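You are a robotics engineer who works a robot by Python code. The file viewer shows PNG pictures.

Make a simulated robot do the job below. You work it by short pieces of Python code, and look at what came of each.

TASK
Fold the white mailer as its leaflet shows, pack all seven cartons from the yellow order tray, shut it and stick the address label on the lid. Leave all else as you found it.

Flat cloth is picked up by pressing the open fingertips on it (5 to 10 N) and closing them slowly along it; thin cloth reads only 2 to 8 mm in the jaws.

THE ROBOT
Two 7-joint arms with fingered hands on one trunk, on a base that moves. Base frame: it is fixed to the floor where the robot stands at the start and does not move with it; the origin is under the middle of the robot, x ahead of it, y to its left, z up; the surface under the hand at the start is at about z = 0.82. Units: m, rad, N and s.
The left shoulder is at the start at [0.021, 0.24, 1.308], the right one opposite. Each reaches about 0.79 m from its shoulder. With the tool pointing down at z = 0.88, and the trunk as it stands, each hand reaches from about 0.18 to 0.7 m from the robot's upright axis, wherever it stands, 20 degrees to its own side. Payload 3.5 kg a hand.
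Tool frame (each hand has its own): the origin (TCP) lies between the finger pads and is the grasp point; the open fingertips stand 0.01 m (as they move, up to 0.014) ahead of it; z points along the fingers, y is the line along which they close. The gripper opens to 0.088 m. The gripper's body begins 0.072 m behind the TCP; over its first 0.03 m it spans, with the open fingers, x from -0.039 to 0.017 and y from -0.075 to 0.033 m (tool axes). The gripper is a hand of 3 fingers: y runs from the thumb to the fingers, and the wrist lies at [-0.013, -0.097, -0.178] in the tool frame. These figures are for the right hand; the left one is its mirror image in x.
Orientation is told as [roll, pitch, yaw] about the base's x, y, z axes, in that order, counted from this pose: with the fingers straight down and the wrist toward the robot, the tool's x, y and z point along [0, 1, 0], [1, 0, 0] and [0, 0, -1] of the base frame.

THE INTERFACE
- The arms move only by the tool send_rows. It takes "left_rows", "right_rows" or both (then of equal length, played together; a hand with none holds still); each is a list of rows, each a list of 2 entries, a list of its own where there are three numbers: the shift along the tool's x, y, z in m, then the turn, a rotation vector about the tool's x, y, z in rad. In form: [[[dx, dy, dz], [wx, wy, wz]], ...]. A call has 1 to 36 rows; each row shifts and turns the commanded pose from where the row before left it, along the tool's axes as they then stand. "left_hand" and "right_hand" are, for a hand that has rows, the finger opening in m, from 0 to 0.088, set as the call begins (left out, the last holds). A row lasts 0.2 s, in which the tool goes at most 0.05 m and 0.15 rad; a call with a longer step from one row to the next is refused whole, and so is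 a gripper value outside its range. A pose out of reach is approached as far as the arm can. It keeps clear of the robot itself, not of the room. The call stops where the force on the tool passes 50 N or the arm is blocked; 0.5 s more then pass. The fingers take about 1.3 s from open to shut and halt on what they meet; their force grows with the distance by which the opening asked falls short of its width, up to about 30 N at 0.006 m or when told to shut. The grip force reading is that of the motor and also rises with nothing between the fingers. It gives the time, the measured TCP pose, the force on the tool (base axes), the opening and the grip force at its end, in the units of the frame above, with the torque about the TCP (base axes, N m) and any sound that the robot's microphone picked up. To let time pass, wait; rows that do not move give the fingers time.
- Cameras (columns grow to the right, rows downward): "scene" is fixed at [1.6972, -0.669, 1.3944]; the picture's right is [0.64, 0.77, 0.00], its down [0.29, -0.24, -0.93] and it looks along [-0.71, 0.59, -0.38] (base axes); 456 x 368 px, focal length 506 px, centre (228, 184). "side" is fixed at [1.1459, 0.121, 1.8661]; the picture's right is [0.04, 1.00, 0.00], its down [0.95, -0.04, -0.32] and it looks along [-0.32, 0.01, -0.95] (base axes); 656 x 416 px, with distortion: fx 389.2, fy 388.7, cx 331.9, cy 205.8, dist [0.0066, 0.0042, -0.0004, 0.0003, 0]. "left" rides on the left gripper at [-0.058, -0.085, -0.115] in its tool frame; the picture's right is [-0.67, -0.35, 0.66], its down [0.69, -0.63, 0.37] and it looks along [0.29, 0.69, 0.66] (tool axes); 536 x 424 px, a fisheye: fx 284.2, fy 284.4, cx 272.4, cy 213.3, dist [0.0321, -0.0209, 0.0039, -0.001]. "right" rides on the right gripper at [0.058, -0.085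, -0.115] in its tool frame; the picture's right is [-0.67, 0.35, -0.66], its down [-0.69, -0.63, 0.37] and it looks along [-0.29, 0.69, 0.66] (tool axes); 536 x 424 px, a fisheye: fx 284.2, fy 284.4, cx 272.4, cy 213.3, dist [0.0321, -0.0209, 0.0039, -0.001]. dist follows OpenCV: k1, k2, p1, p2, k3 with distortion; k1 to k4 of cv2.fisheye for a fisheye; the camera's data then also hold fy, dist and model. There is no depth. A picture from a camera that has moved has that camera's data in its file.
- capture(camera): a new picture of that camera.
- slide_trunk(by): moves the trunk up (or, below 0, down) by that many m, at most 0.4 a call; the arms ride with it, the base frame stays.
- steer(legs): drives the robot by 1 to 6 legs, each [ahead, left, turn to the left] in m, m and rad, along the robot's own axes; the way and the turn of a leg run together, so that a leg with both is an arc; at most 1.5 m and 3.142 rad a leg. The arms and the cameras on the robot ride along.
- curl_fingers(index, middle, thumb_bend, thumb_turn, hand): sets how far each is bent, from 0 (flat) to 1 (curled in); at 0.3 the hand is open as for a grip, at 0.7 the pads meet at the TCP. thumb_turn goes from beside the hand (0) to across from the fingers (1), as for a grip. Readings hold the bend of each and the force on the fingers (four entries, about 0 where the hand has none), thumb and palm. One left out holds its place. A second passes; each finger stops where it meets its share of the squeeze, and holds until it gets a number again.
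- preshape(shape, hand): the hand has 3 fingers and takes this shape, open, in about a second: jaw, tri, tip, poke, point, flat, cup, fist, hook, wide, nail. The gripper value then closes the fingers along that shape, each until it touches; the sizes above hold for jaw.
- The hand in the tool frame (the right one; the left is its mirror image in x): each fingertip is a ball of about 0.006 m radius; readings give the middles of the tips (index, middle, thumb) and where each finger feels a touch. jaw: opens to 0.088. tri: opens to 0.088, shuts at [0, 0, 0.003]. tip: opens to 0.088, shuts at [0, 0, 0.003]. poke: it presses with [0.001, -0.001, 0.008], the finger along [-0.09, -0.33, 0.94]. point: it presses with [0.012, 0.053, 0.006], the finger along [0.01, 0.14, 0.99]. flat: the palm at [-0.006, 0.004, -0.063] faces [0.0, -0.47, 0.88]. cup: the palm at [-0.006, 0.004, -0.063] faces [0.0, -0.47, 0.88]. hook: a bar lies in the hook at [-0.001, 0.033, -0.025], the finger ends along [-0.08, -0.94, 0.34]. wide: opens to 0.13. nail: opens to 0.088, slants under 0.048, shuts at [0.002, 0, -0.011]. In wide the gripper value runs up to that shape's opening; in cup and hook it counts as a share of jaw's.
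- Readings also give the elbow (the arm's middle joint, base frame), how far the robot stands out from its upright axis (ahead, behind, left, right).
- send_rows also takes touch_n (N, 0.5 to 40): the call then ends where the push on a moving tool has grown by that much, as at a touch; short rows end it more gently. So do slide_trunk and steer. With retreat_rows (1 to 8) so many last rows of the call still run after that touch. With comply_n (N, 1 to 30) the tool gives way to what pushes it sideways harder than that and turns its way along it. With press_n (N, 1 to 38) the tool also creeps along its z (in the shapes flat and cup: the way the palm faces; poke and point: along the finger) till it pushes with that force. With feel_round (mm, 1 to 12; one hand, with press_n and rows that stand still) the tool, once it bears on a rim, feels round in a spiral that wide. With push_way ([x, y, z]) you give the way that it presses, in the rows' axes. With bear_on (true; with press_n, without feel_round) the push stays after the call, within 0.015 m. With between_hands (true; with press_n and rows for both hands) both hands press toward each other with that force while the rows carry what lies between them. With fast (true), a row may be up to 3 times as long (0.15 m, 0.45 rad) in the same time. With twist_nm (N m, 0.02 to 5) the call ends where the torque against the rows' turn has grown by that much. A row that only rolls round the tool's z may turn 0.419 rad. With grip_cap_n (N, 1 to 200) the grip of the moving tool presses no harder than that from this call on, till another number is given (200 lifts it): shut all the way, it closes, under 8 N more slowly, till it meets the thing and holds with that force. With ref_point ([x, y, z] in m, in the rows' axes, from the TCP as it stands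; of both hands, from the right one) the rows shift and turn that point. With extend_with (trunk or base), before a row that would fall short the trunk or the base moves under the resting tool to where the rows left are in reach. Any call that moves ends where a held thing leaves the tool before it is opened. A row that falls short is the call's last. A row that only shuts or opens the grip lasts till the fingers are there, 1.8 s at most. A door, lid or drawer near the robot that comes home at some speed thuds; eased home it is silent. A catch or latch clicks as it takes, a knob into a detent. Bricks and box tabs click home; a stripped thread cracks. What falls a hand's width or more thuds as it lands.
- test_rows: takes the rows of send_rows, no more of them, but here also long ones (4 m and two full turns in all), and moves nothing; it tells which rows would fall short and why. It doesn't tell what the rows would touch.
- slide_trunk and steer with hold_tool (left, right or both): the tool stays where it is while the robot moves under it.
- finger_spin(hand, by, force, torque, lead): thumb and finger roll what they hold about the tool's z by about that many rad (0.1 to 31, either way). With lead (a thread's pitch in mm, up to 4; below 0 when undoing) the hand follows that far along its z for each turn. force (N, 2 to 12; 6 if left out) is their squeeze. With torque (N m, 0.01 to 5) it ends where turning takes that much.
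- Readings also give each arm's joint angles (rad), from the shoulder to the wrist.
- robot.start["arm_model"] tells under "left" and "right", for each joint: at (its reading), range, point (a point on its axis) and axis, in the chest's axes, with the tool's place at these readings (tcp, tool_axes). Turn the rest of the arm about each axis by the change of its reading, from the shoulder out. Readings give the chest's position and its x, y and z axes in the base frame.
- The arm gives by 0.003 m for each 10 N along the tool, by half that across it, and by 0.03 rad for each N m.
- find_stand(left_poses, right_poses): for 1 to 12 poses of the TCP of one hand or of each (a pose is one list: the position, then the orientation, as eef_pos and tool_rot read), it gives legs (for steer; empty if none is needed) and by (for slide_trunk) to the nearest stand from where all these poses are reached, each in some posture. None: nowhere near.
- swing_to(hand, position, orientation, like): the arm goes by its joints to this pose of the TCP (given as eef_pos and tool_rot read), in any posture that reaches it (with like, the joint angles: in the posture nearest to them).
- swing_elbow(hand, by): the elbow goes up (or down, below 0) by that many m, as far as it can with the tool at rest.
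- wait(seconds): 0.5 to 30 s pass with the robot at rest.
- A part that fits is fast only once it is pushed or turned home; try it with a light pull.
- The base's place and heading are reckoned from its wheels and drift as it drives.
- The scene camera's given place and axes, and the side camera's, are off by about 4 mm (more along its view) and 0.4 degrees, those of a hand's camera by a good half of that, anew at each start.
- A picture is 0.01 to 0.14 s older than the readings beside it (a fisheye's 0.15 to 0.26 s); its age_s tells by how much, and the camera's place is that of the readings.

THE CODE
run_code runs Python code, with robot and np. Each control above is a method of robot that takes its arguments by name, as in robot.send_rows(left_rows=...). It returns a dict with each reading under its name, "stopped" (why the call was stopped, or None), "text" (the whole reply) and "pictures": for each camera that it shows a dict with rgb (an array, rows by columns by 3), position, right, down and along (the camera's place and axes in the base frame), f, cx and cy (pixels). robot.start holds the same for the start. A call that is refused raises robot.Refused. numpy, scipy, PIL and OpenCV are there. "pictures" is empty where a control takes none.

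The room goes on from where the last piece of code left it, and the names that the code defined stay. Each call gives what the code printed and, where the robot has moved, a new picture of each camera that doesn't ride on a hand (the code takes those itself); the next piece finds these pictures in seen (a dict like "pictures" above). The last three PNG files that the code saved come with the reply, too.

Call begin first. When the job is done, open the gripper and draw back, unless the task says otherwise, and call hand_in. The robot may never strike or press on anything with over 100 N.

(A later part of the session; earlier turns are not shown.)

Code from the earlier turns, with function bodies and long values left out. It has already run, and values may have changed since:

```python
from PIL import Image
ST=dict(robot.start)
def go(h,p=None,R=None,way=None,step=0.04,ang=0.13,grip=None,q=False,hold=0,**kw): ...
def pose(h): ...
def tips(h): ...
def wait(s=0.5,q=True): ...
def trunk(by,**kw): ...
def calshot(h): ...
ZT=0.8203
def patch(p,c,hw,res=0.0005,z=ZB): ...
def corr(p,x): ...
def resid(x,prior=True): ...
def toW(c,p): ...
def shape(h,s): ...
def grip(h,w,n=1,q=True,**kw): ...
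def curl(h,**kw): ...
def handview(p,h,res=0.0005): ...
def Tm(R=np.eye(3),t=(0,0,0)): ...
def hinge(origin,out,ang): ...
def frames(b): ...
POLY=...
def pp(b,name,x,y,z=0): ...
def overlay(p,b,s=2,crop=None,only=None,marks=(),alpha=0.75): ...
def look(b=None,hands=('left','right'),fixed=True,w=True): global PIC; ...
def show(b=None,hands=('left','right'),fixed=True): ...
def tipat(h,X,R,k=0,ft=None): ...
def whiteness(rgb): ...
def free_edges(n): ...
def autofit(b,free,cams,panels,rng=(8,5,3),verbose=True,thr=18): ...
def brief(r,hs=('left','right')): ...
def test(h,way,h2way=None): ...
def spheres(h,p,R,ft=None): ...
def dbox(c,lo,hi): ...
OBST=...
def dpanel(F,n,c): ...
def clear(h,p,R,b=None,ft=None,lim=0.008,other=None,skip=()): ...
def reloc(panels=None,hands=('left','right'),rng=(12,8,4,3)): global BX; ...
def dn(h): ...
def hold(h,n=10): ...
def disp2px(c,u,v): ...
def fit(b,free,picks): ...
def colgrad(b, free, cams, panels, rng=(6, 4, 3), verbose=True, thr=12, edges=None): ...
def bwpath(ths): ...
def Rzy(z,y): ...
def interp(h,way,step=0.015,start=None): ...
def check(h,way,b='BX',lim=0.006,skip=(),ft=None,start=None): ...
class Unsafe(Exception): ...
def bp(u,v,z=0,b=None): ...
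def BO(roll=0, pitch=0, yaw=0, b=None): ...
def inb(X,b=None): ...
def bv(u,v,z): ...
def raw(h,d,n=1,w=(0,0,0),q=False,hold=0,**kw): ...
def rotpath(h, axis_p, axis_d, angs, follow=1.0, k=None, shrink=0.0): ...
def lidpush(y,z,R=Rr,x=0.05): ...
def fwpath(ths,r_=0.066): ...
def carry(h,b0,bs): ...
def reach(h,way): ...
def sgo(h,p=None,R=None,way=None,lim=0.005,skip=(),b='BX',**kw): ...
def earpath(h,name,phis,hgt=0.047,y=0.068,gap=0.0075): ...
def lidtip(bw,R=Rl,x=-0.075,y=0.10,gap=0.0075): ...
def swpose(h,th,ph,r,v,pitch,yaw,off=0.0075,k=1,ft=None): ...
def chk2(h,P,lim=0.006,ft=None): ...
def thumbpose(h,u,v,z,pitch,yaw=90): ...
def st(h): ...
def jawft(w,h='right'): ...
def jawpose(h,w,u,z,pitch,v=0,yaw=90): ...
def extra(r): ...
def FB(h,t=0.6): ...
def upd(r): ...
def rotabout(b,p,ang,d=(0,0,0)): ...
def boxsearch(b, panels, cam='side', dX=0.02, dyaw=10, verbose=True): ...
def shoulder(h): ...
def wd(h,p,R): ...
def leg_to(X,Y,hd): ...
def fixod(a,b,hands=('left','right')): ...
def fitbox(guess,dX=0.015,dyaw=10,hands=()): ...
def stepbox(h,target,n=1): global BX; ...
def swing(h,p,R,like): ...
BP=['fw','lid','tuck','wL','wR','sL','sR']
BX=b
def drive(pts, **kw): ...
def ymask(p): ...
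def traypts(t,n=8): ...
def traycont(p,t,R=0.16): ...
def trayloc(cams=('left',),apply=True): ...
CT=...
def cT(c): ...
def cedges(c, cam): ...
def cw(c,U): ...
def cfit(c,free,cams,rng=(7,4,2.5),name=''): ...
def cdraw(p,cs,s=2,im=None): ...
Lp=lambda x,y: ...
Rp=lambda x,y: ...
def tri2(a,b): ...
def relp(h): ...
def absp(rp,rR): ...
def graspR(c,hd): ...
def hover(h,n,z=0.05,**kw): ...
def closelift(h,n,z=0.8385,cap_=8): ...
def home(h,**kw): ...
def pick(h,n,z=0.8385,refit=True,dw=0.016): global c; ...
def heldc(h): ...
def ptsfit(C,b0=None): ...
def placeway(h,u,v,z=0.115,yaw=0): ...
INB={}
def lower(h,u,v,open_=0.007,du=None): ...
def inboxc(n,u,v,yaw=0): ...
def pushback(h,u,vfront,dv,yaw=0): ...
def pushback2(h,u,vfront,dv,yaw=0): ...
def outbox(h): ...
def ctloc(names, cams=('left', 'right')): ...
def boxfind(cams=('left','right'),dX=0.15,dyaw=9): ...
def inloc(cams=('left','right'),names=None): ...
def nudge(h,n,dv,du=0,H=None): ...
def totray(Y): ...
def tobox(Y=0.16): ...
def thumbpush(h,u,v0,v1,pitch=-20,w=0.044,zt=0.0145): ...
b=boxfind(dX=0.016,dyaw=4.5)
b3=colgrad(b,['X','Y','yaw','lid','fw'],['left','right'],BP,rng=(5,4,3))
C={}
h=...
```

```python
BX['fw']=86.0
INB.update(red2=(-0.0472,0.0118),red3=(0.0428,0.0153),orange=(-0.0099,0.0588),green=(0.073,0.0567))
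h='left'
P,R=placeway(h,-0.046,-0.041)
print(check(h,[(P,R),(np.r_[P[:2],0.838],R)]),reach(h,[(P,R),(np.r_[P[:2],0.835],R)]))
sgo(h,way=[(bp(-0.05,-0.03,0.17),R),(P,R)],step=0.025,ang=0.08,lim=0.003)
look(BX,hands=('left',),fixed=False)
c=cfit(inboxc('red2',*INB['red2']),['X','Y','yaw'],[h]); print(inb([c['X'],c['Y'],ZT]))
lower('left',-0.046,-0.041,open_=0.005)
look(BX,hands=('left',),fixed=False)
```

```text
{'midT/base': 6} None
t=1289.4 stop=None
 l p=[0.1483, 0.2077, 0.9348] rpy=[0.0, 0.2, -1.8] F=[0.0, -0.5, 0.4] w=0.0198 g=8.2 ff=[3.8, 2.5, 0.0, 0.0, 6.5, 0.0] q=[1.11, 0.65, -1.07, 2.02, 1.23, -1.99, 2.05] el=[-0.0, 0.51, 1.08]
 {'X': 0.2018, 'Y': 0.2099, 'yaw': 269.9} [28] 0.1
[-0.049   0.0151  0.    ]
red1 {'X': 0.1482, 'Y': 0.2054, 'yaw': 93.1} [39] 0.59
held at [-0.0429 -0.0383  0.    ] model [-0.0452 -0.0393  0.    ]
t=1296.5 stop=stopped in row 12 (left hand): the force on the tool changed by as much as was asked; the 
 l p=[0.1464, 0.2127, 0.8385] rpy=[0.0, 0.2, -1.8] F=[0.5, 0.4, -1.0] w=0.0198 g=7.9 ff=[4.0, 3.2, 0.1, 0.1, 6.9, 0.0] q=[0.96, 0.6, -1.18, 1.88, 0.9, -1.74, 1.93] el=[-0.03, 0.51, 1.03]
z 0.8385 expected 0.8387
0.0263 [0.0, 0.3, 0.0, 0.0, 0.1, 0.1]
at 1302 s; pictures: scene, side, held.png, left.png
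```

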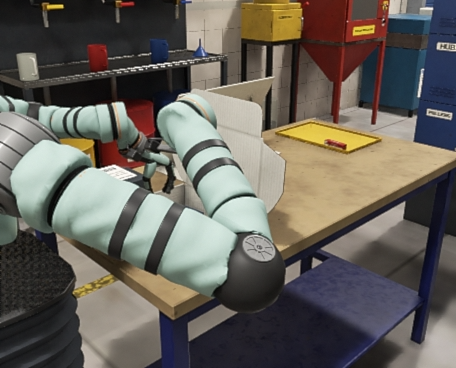

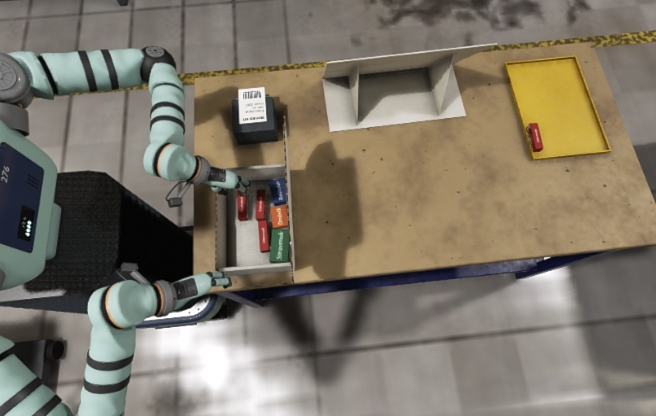

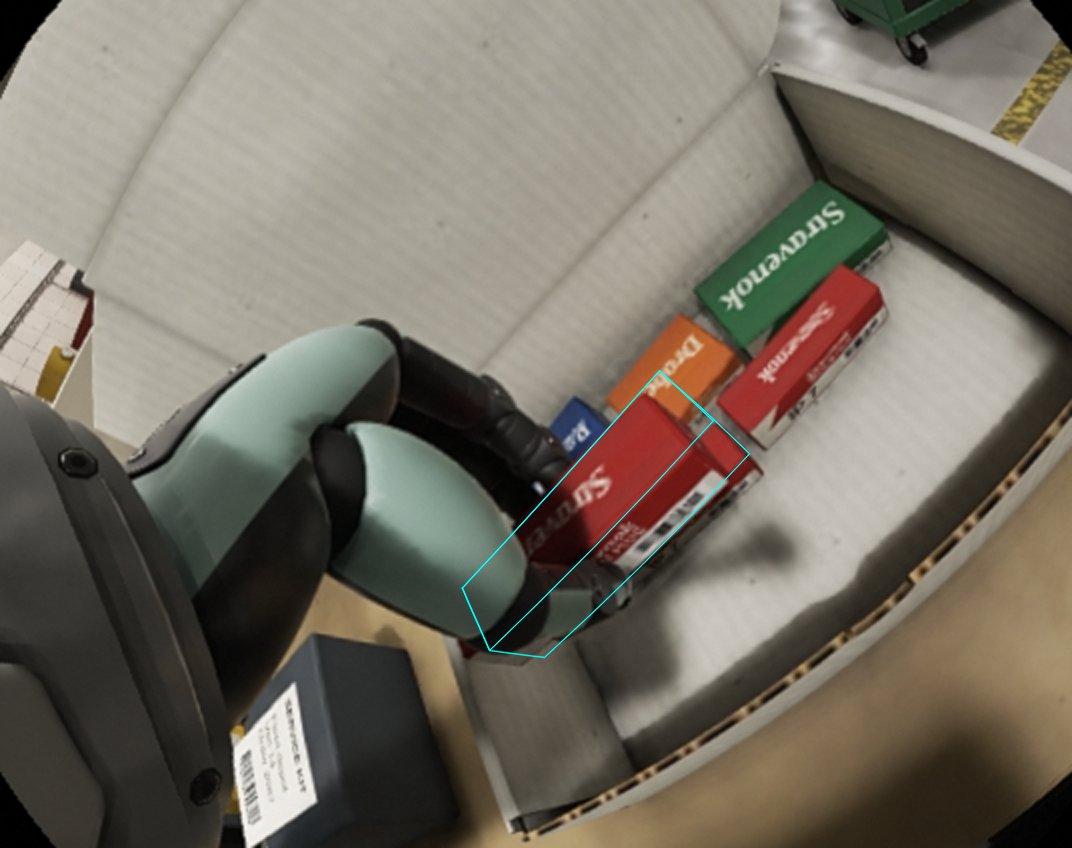

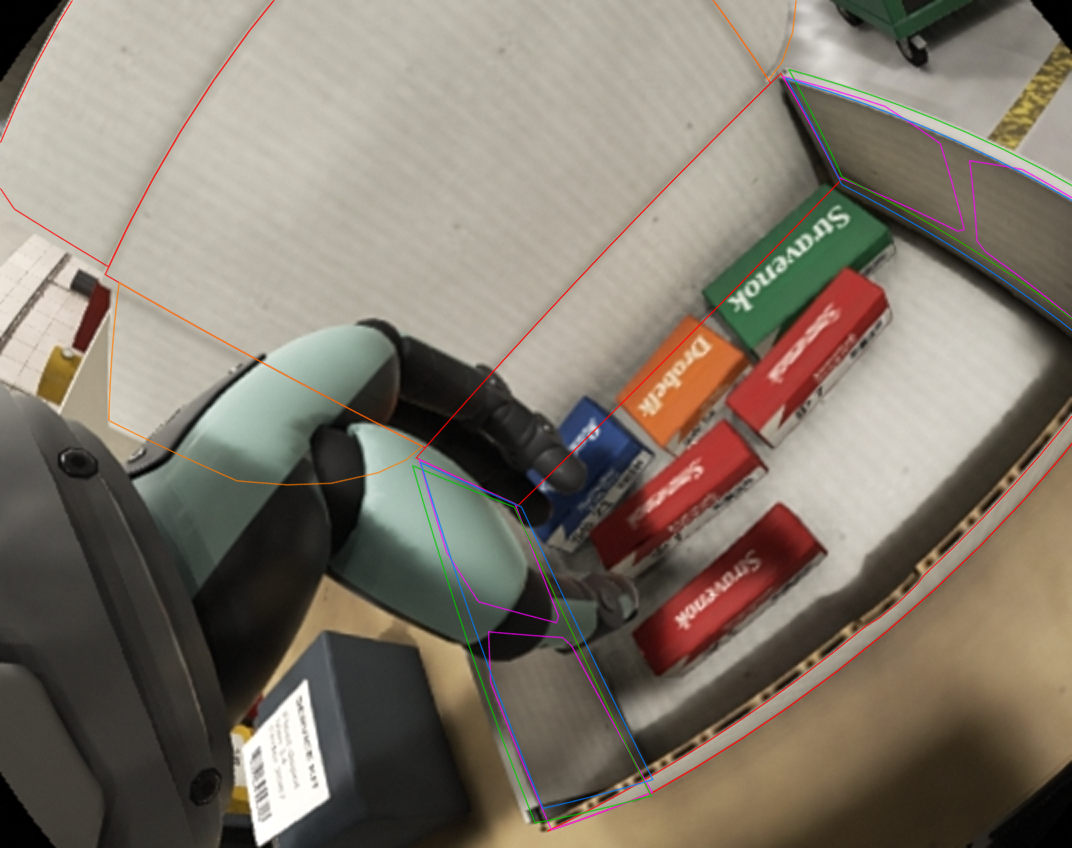

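```python
c=cfit(inboxc('red1',-0.05,-0.04),['X','Y','yaw'],['left']); q=inb([c['X'],c['Y'],ZT]); print(q); INB['red1']=(q[0],q[1])
outbox('left')
totray(0.42)
h='left'; c=CT['red4']; R=graspR(c,180)
p=np.array([c['X'],c['Y'],ZT+0.06])-R[:,0]*0.001
sgo(h,way=[(p+[0.02,0,0.05],R),(p,R)],b=None,grip=0.04,grip_cap_n=8)
look(None,fixed=False,hands=('left','right'))
c2=cfit(c,['X','Y','yaw'],[h],rng=(4,3,2))
Image.fromarray(cdraw(PIC[h],[c2],2)).save(h+'.png')
```

```text
{'X': 0.1462, 'Y': 0.2164, 'yaw': 269.8} [61] 0.36
[-0.0539 -0.0407  0.    ]
t=1306 base [-0.503  0.162] -0.3 None []
t=1312 base [-0.487  1.322] -1.4 None []
t=1327 base [1.624 1.242] -109.6 None []
tray seen 1142 388 247 347 1.1
base [ 1.6108  1.2756 -1.9362]
t=1332 base [1.725 1.198] -178.2 None []
t=1336 base [1.715 0.461] -180.6 None []
tray seen 1125 413 244 351 1.1
base [ 1.6991  0.4673 -3.176 ]
t=1339 base [1.625 0.421] -179.7 None []
red4 {'X': 1.0107, 'Y': 0.3279, 'yaw': 83.0} [55, 54] 0.61
[[-3.0000e-04 -1.0000e-03 -2.2959e+00]]
base [ 1.6253  0.4215 -3.136 ]
t=1341.6 stop=None
 l p=[1.012, 0.3299, 0.8792] rpy=[-0.1, 0.1, 175.3] F=[-0.8, 0.1, -1.3] w=0.0393 g=0.1 ff=[0.1, 0.0, 0.0, 0.0, 0.1, 0.0] q=[1.08, 0.54, -0.94, 1.37, 0.99, -1.4, 1.31] el=[1.3, 0.1, 1.06]
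 {'X': 1.0095, 'Y': 0.3271, 'yaw': 85.2} [52] 0.3
at 1342 s; pictures: scene, side, right.png, left.png
```

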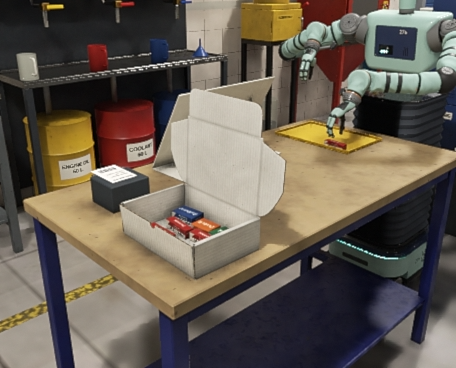

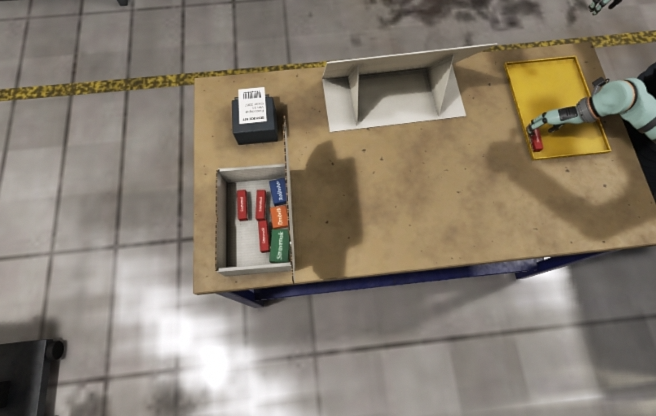

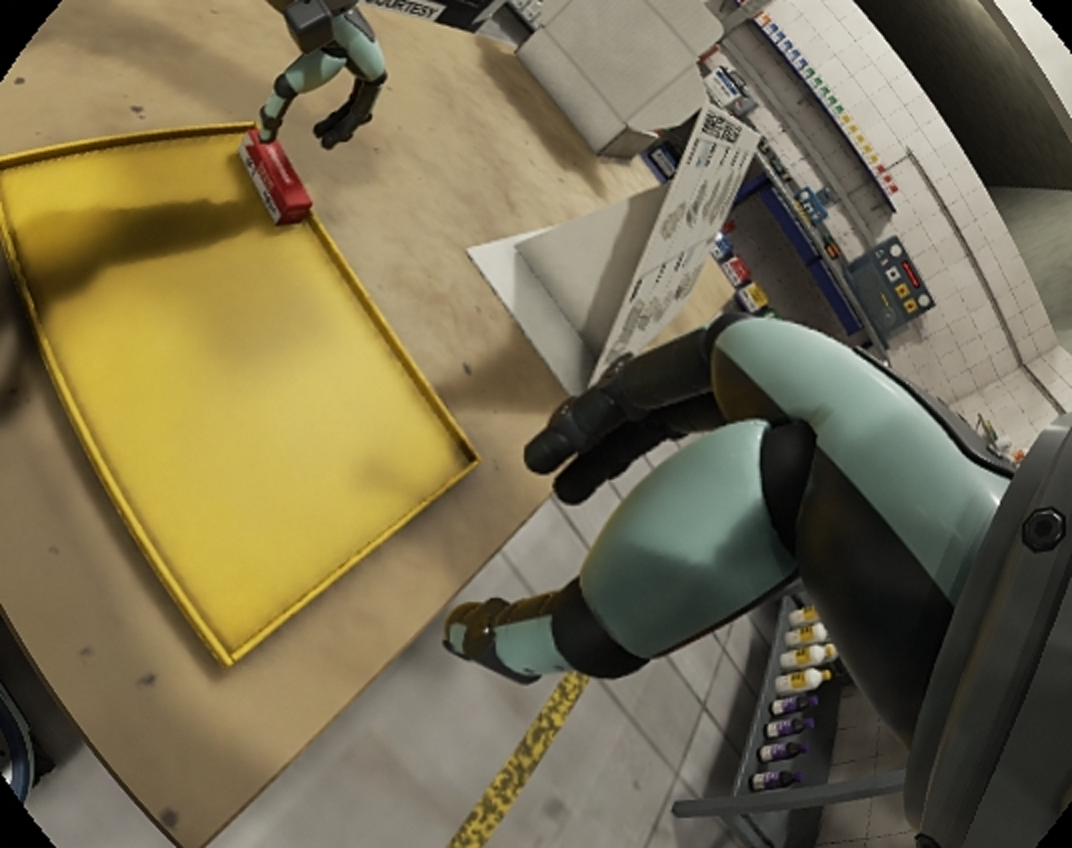

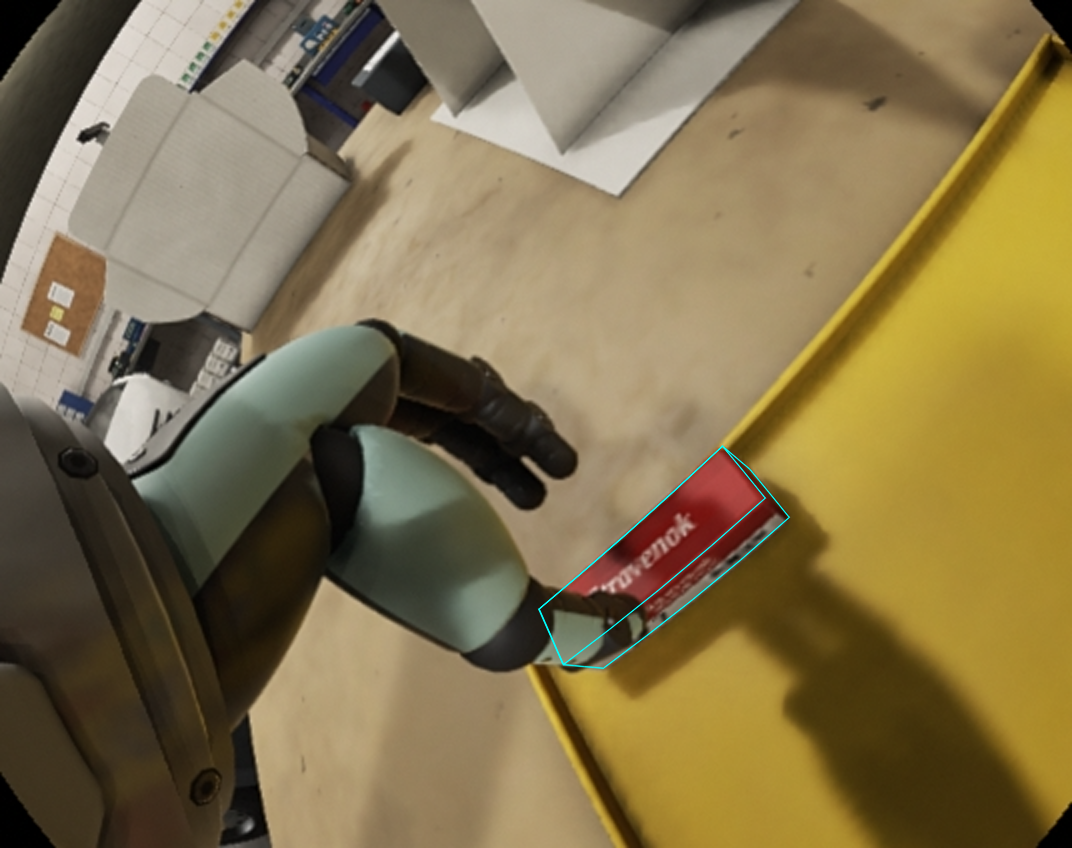

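```python
p=np.array([1.0101,0.3278,ZT+0.04])-R[:,0]*0.001
go(h,p,R,grip=0.034,step=0.01,q=True)
r=go(h,np.r_[p[:2],ZT+0.025],R,step=0.002,touch_n=1.8)
if r['stopped']: raw(h,[0,0,0.001],q=True)
grip(h,0.0,n=4,grip_cap_n=4); wait(0.5); print(ST[h+'_gripper_width'],ST[h+'_finger forces'],ST[h+'_fingertips'],pose(h)[0])
r=raw(h,[0.03,0.008,0.0005],n=8,touch_n=3)
grip(h,0.038,n=4); raw(h,[0,0,0.04],n=4,q=True)
look(None,fixed=False,hands=('left',))
c2=cfit(dict(c,X=1.0405,Y=0.336),['X','Y','yaw'],[h])
Image.fromarray(cdraw(PIC[h],[c2],2)).save(h+'.png')
```

```text
t=1345.8 stop=None
 l p=[1.0091, 0.3277, 0.8452] rpy=[-0.1, 0.0, 175.3] F=[1.0, -0.3, -0.4] w=0.0353 g=0.0 ff=[0.2, 0.0, 0.0, 0.1, 0.0, 0.0] q=[1.04, 0.51, -0.96, 1.29, 0.92, -1.29, 1.27] el=[1.31, 0.11, 1.05]
0.0196 [1.5, 2.6, 0.0, 0.0, 4.2, 0.1] [[-0.005, 0.0157, 0.0028], [0.0088, 0.0143, 0.0037], [-0.0006, -0.0179, 0.0026]] [1.00911638 0.32786947 0.8456    ]
t=1349.8 stop=None
 l p=[1.0391, 0.3354, 0.8467] rpy=[-0.1, -0.1, 175.3] F=[0.2, 0.0, 0.6] w=0.0199 g=3.8 ff=[1.5, 2.8, 0.2, 0.1, 4.2, 0.0] q=[0.99, 0.54, -0.96, 1.45, 0.9, -1.4, 1.38] el=[1.32, 0.09, 1.04]
 {'X': 1.0397, 'Y': 0.3352, 'yaw': 90.7} [55] 0.36
at 1354 s; pictures: scene, side, left.png
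```

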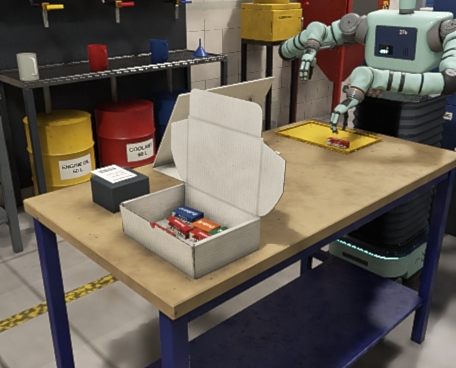

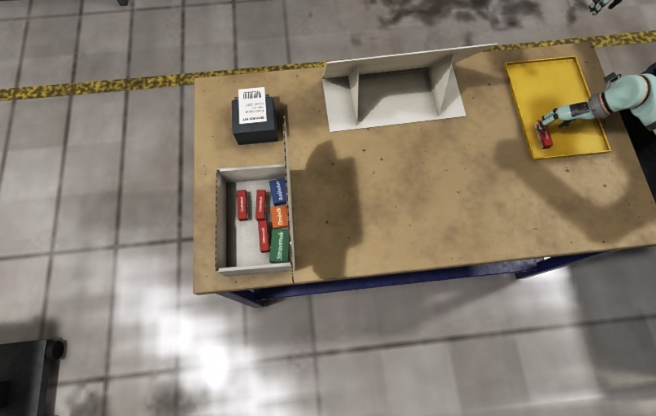

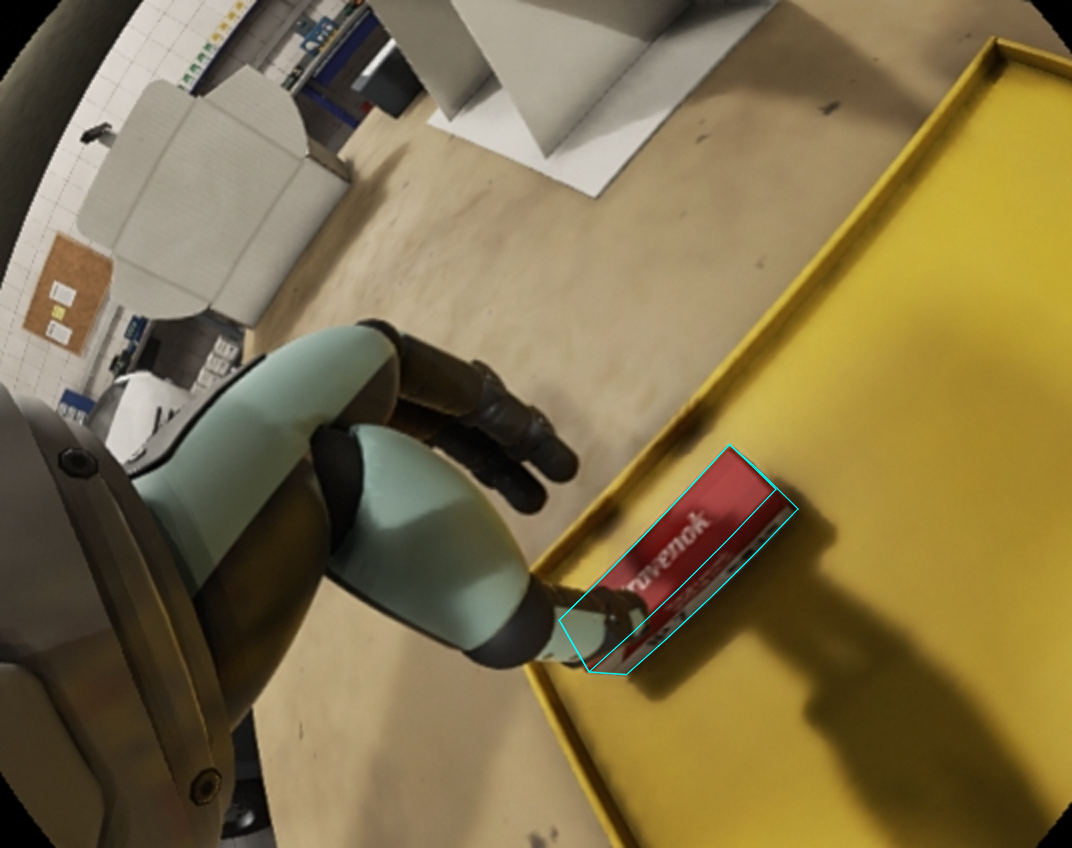

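```python
CT['red4'].update(X=c2['X']+0.0005,Y=c2['Y']+0.0005,yaw=c2['yaw'])
pick('left','red4',z=0.8385,dw=0.014)
home('left',b=None)
look(None,hands=('left','right'),fixed=False)
Image.fromarray(cdraw(PIC['left'],[heldc('left')],2)).save('left.png')
trayloc(('left','right'),apply=False)
```

```text
red4 {'X': 1.0369, 'Y': 0.3352, 'yaw': 90.3} [52] 0.26
red4 w 0.0197 [4.3, 3.4, 0.1, 0.1, 7.8, 0.1] [[-0.0052, 0.016, 0.0023], [0.0104, 0.0161, 0.0029], [-0.0007, -0.0167, 0.0029]] z 0.8381
lifted w 0.0197 [4.3, 3.4, 0.0, 0.0, 7.8, 0.1] F [-0.21, -0.08, 0.09] [0.06, -0.04, -0.79]
tray seen 1108 435 243 354 -0.7
at 1367 s; pictures: scene, side, right.png, left.png
```

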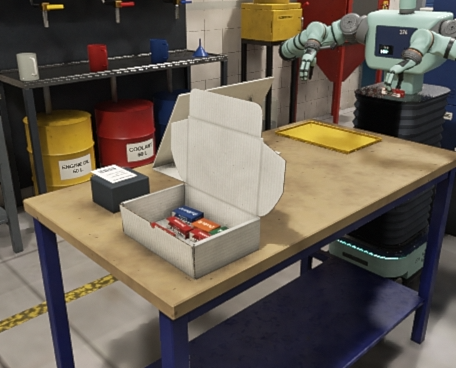

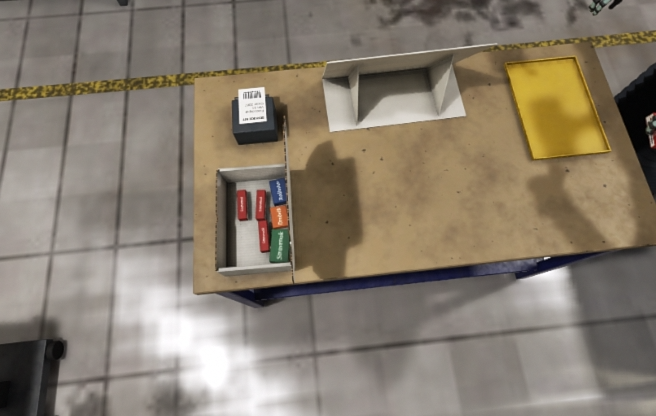

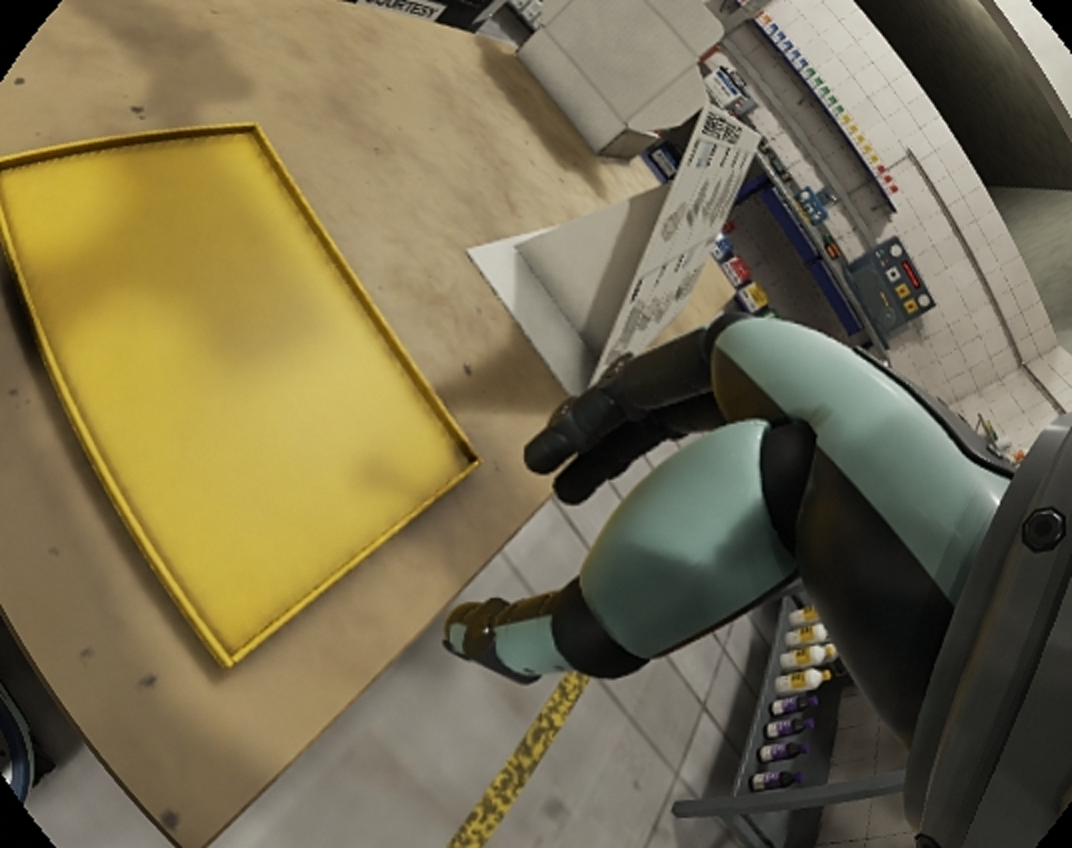

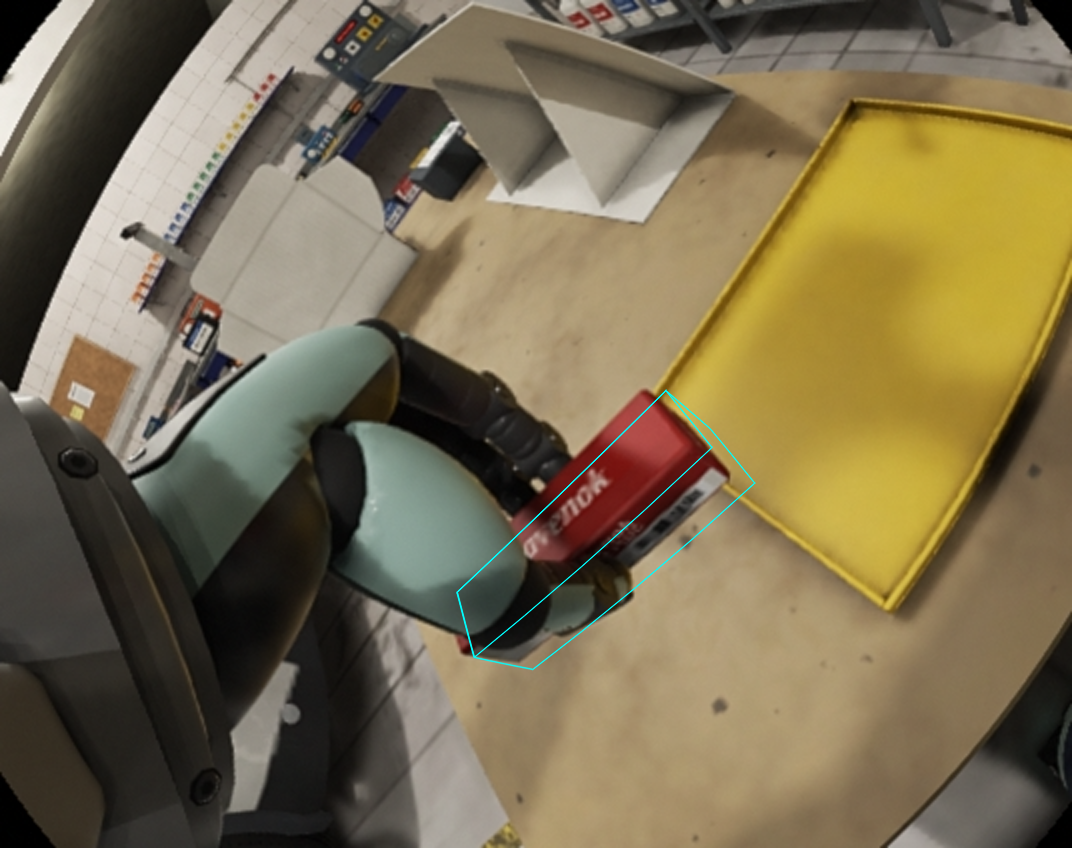

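```python
b=tobox()
```

```text
t=1368 base [1.718 0.421] -180.0 None []
t=1377 base [1.723 1.317] -93.7 None []
t=1381 base [1.72  1.323] -2.2 None []
base [1.7201 1.3234 0.0492]
t=1383 base [1.715 1.341] -0.2 None []
t=1394 base [-0.571  1.33 ] -1.4 None []
t=1400 base [-0.553  0.16 ] -1.6 None []
0.0199 0.0447
[2.19449e+02 1.31000e-01 1.39000e-01 2.66803e+02]
[2.30148e+02 1.35000e-01 1.41000e-01 2.65303e+02]
{'X': 0.1357, 'Y': 0.1414, 'yaw': 265.5} n [118, 122] med 0.71
at 1401 s; pictures: scene, side, left.png, right.png
```

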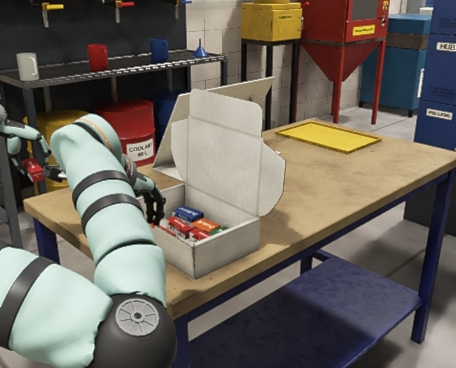

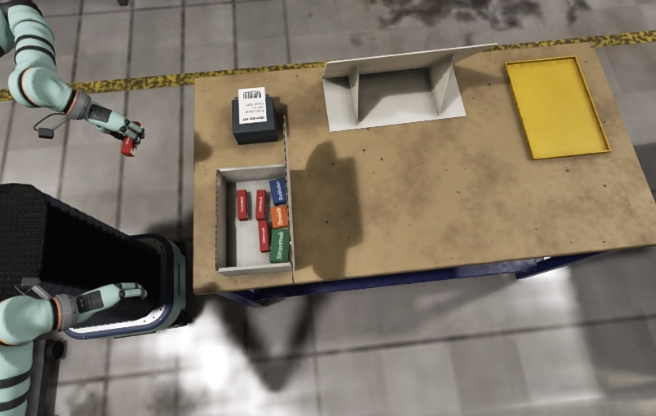

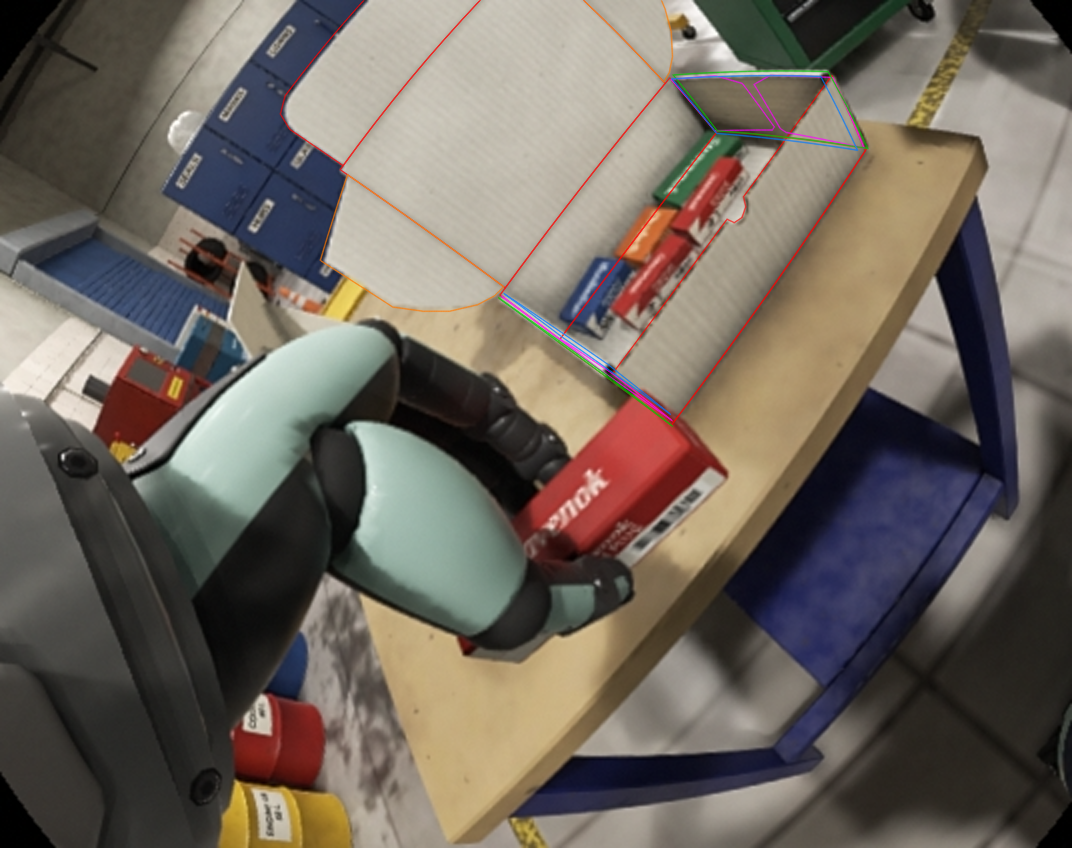

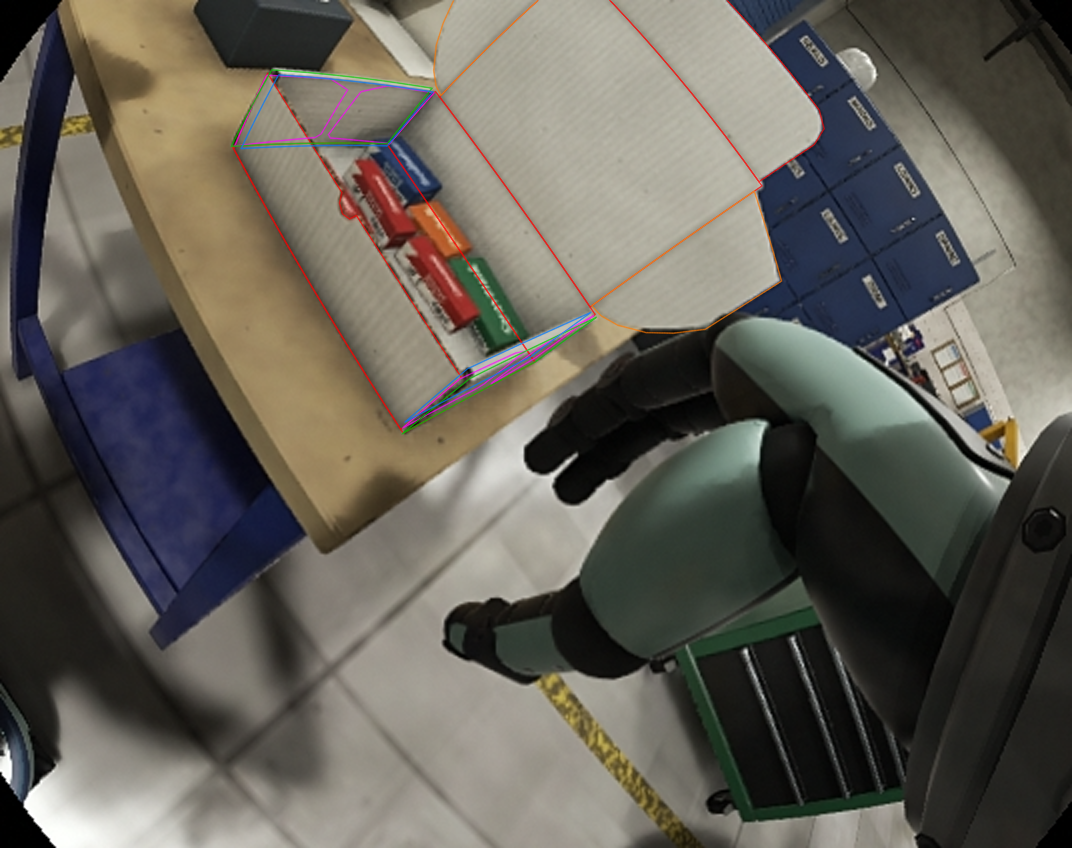

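```python
fixod(BX,b)
drive([(-0.32,0.15,0)])
look(BX,fixed=False)
b=boxfind(dX=0.024,dyaw=3); b=colgrad(b,['X','Y','yaw'],['left','right'],BP,rng=(5,4,3)); fixod(BX,b)
h='left'
P,R=placeway(h,0.044,-0.040)
print(check(h,[(P,R),(np.r_[P[:2],0.838],R)]),reach(h,[(P,R),(np.r_[P[:2],0.835],R)]))
sgo(h,way=[(bp(0.0,-0.03,0.17),R),(P,R)],step=0.025,ang=0.08,lim=0.003)
look(BX,hands=('left','right'),fixed=False)
for n in ['red1','red3','red2']:
    for cam in ('left','right'):
        c=cfit(inboxc(n,*INB[n]),['X','Y','yaw'],[cam],name=n); print(cam,inb([c['X'],c['Y'],ZT]))
```

```text
base [-0.5039  0.1457  0.0211]
t=1403 base [-0.315  0.152] -0.3 None []
[2.04512e+02 1.85000e-01 1.61000e-01 2.68303e+02]
[1.93048e+02 1.85000e-01 1.61000e-01 2.67553e+02]
{'X': 0.1853, 'Y': 0.1607, 'yaw': 268.2} n [89, 86] med 0.51
{'X': 0.1853, 'Y': 0.1607, 'yaw': 268.2} n [88, 86] med 0.5
base [-0.315   0.1523 -0.0037]
{'midT/base': 5, 'thmT/base': 6} None
t=1406.2 stop=None
 l p=[0.144, 0.1195, 0.9354] rpy=[0.2, -0.2, -1.6] F=[-0.3, -0.2, -0.4] w=0.0194 g=7.8 ff=[4.9, 2.2, 0.0, 0.0, 7.2, 0.1] q=[1.21, 0.4, -1.13, 1.85, 1.25, -2.09, 2.17] el=[0.02, 0.42, 1.08]
red1 {'X': 0.1473, 'Y': 0.2163, 'yaw': 269.6} [53] 0.23
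left [-0.0538 -0.0396  0.    ]
red1 {'X': 0.1466, 'Y': 0.2151, 'yaw': 269.9} [41] 0.19
right [-0.0526 -0.0403  0.    ]
red3 {'X': 0.2014, 'Y': 0.1196, 'yaw': 270.0} [32] 0.21
left [0.0413 0.0173 0.    ]
red3 {'X': 0.2022, 'Y': 0.1192, 'yaw': 267.6} [38] 0.19
right [0.0416 0.0182 0.    ]
red2 {'X': 0.1972, 'Y': 0.2093, 'yaw': 258.6} [30] 0.37
left [-0.0483  0.0105  0.    ]
red2 {'X': 0.1981, 'Y': 0.2115, 'yaw': 258.3} [31] 0.36
right [-0.0506  0.0113  0.    ]
at 1407 s; pictures: scene, side, left.png, right.png
```

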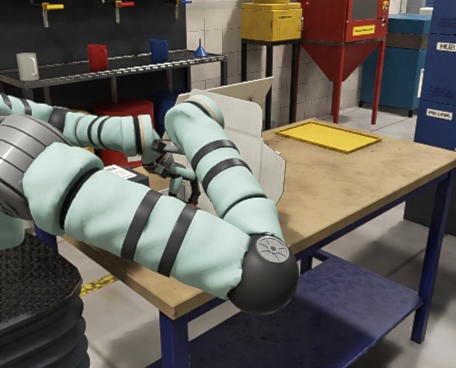

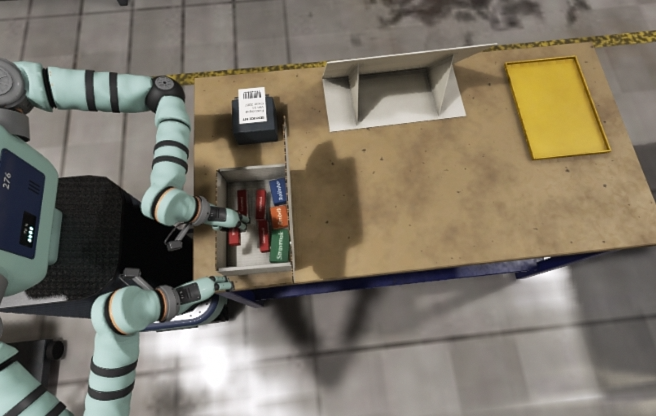

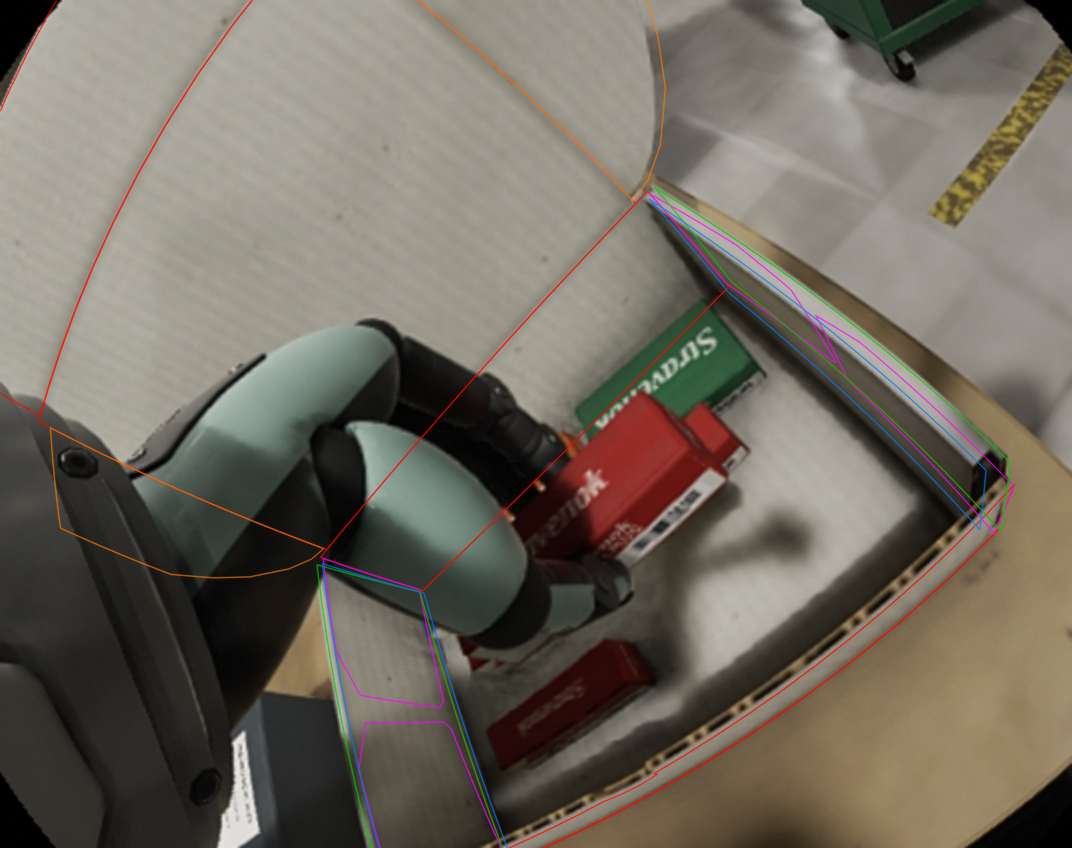

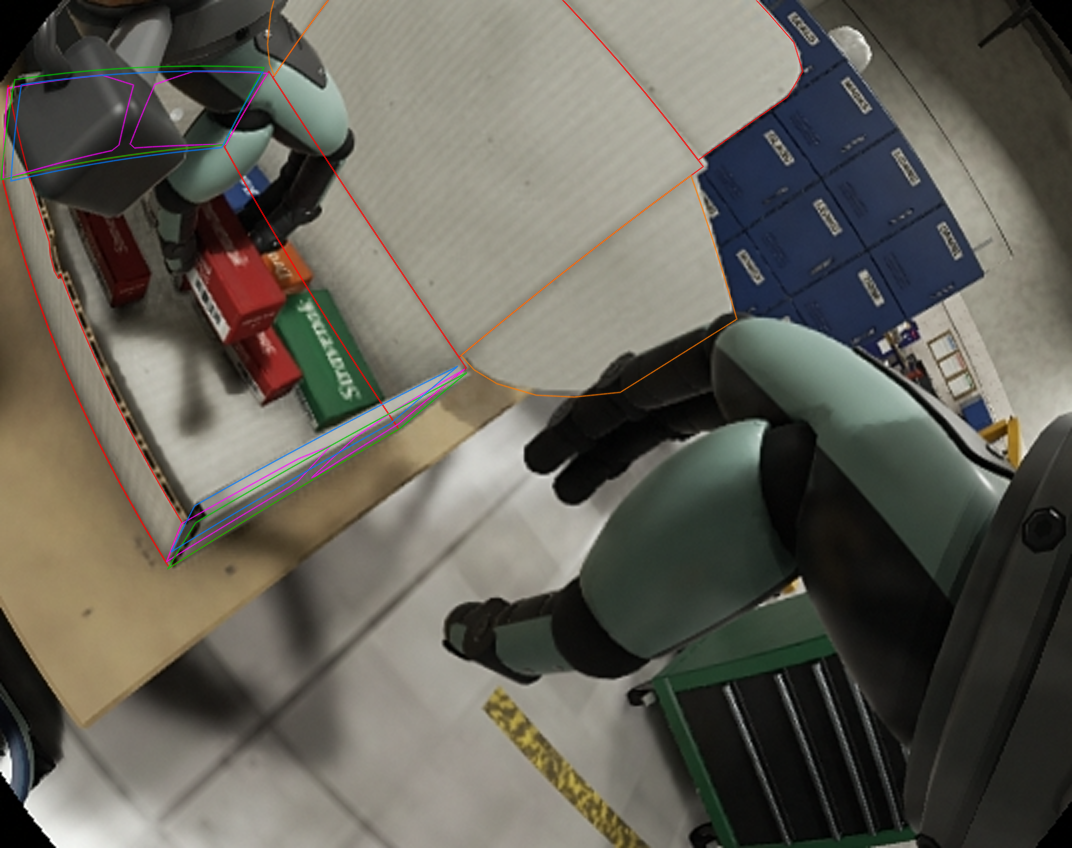

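```python
lower('left',0.041,-0.038,open_=0.005,du=0.001)
outbox('left')
look(BX,fixed=True)
b3=colgrad(BX,['X','Y','yaw','lid','fw'],['left','right'],BP,rng=(5,4,3))
show(None,('left','right'),False)
print({k:np.round(POLY[k],4).tolist() for k in ['lid','tuck','wL','wR','fw','bw']}); print(OBST)
```

```text
red4 {'X': 0.1457, 'Y': 0.1171, 'yaw': 90.5} [28] 0.35
held at [ 0.0454 -0.0383  0.    ] model [ 0.043  -0.0401  0.    ]
t=1413.4 stop=stopped in row 13 (left hand): the force on the tool changed by as much as was asked; the 
 l p=[0.1462, 0.1173, 0.8385] rpy=[0.2, -0.2, -1.6] F=[-0.4, -0.5, 0.2] w=0.0196 g=7.8 ff=[5.1, 2.5, 0.0, 0.0, 7.6, 0.0] q=[1.08, 0.35, -1.26, 1.69, 0.94, -1.81, 2.05] el=[-0.0, 0.42, 1.03]
z 0.8385 expected 0.8374999999999998
0.028 [0.0, 0.1, 0.0, 0.0, 0.0, 0.1]
{'X': 0.1868, 'Y': 0.1612, 'yaw': 268.2, 'lid': -1.7, 'fw': 85.2} n [84, 88] med 0.3
{'lid': [[-0.127, 0.0], [0.127, 0.0], [0.127, 0.1795], [-0.127, 0.1795]], 'tuck': [[-0.123, 0.0], [0.123, 0.0], [0.123, 0.054], [0.117, 0.068], [0.103, 0.074], [-0.103, 0.074], [-0.117, 0.068], [-0.123, 0.054]], 'wL': [[0.002, 0.0], [0.004, 0.012], [0.012, 0.027], [0.03, 0.046], [0.05, 0.059], [0.075, 0.0705], [0.15, 0.0705], [0.172, 0.0]], 'wR': [[-0.002, 0.0], [-0.004, 0.012], [-0.012, 0.027], [-0.03, 0.046], [-0.05, 0.059], [-0.075, 0.0705], [-0.15, 0.0705], [-0.172, 0.0]], 'fw': [[-0.135, 0.0], [0.135, 0.0], [0.135, 0.078], [0.01, 0.078], [0.007, 0.071], [0.0, 0.068], [-0.007, 0.071], [-0.01, 0.078], [-0.135, 0.078]], 'bw': [[-0.135, 0.0], [0.135, 0.0], [0.135, 0.078], [-0.135, 0.078]]}
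{'table': ([0.003, -0.01, 0.7], [1.3, 0.67, 0.8203]), 'disp': ([0.135, 0.41, 0.8203], [0.26, 0.575, 0.91]), 'stand': ([0.405, 0.42, 0.8203], [0.84, 0.64, 1.095])}
at 1422 s; pictures: scene, side, fixed.png, left.png, right.png
```

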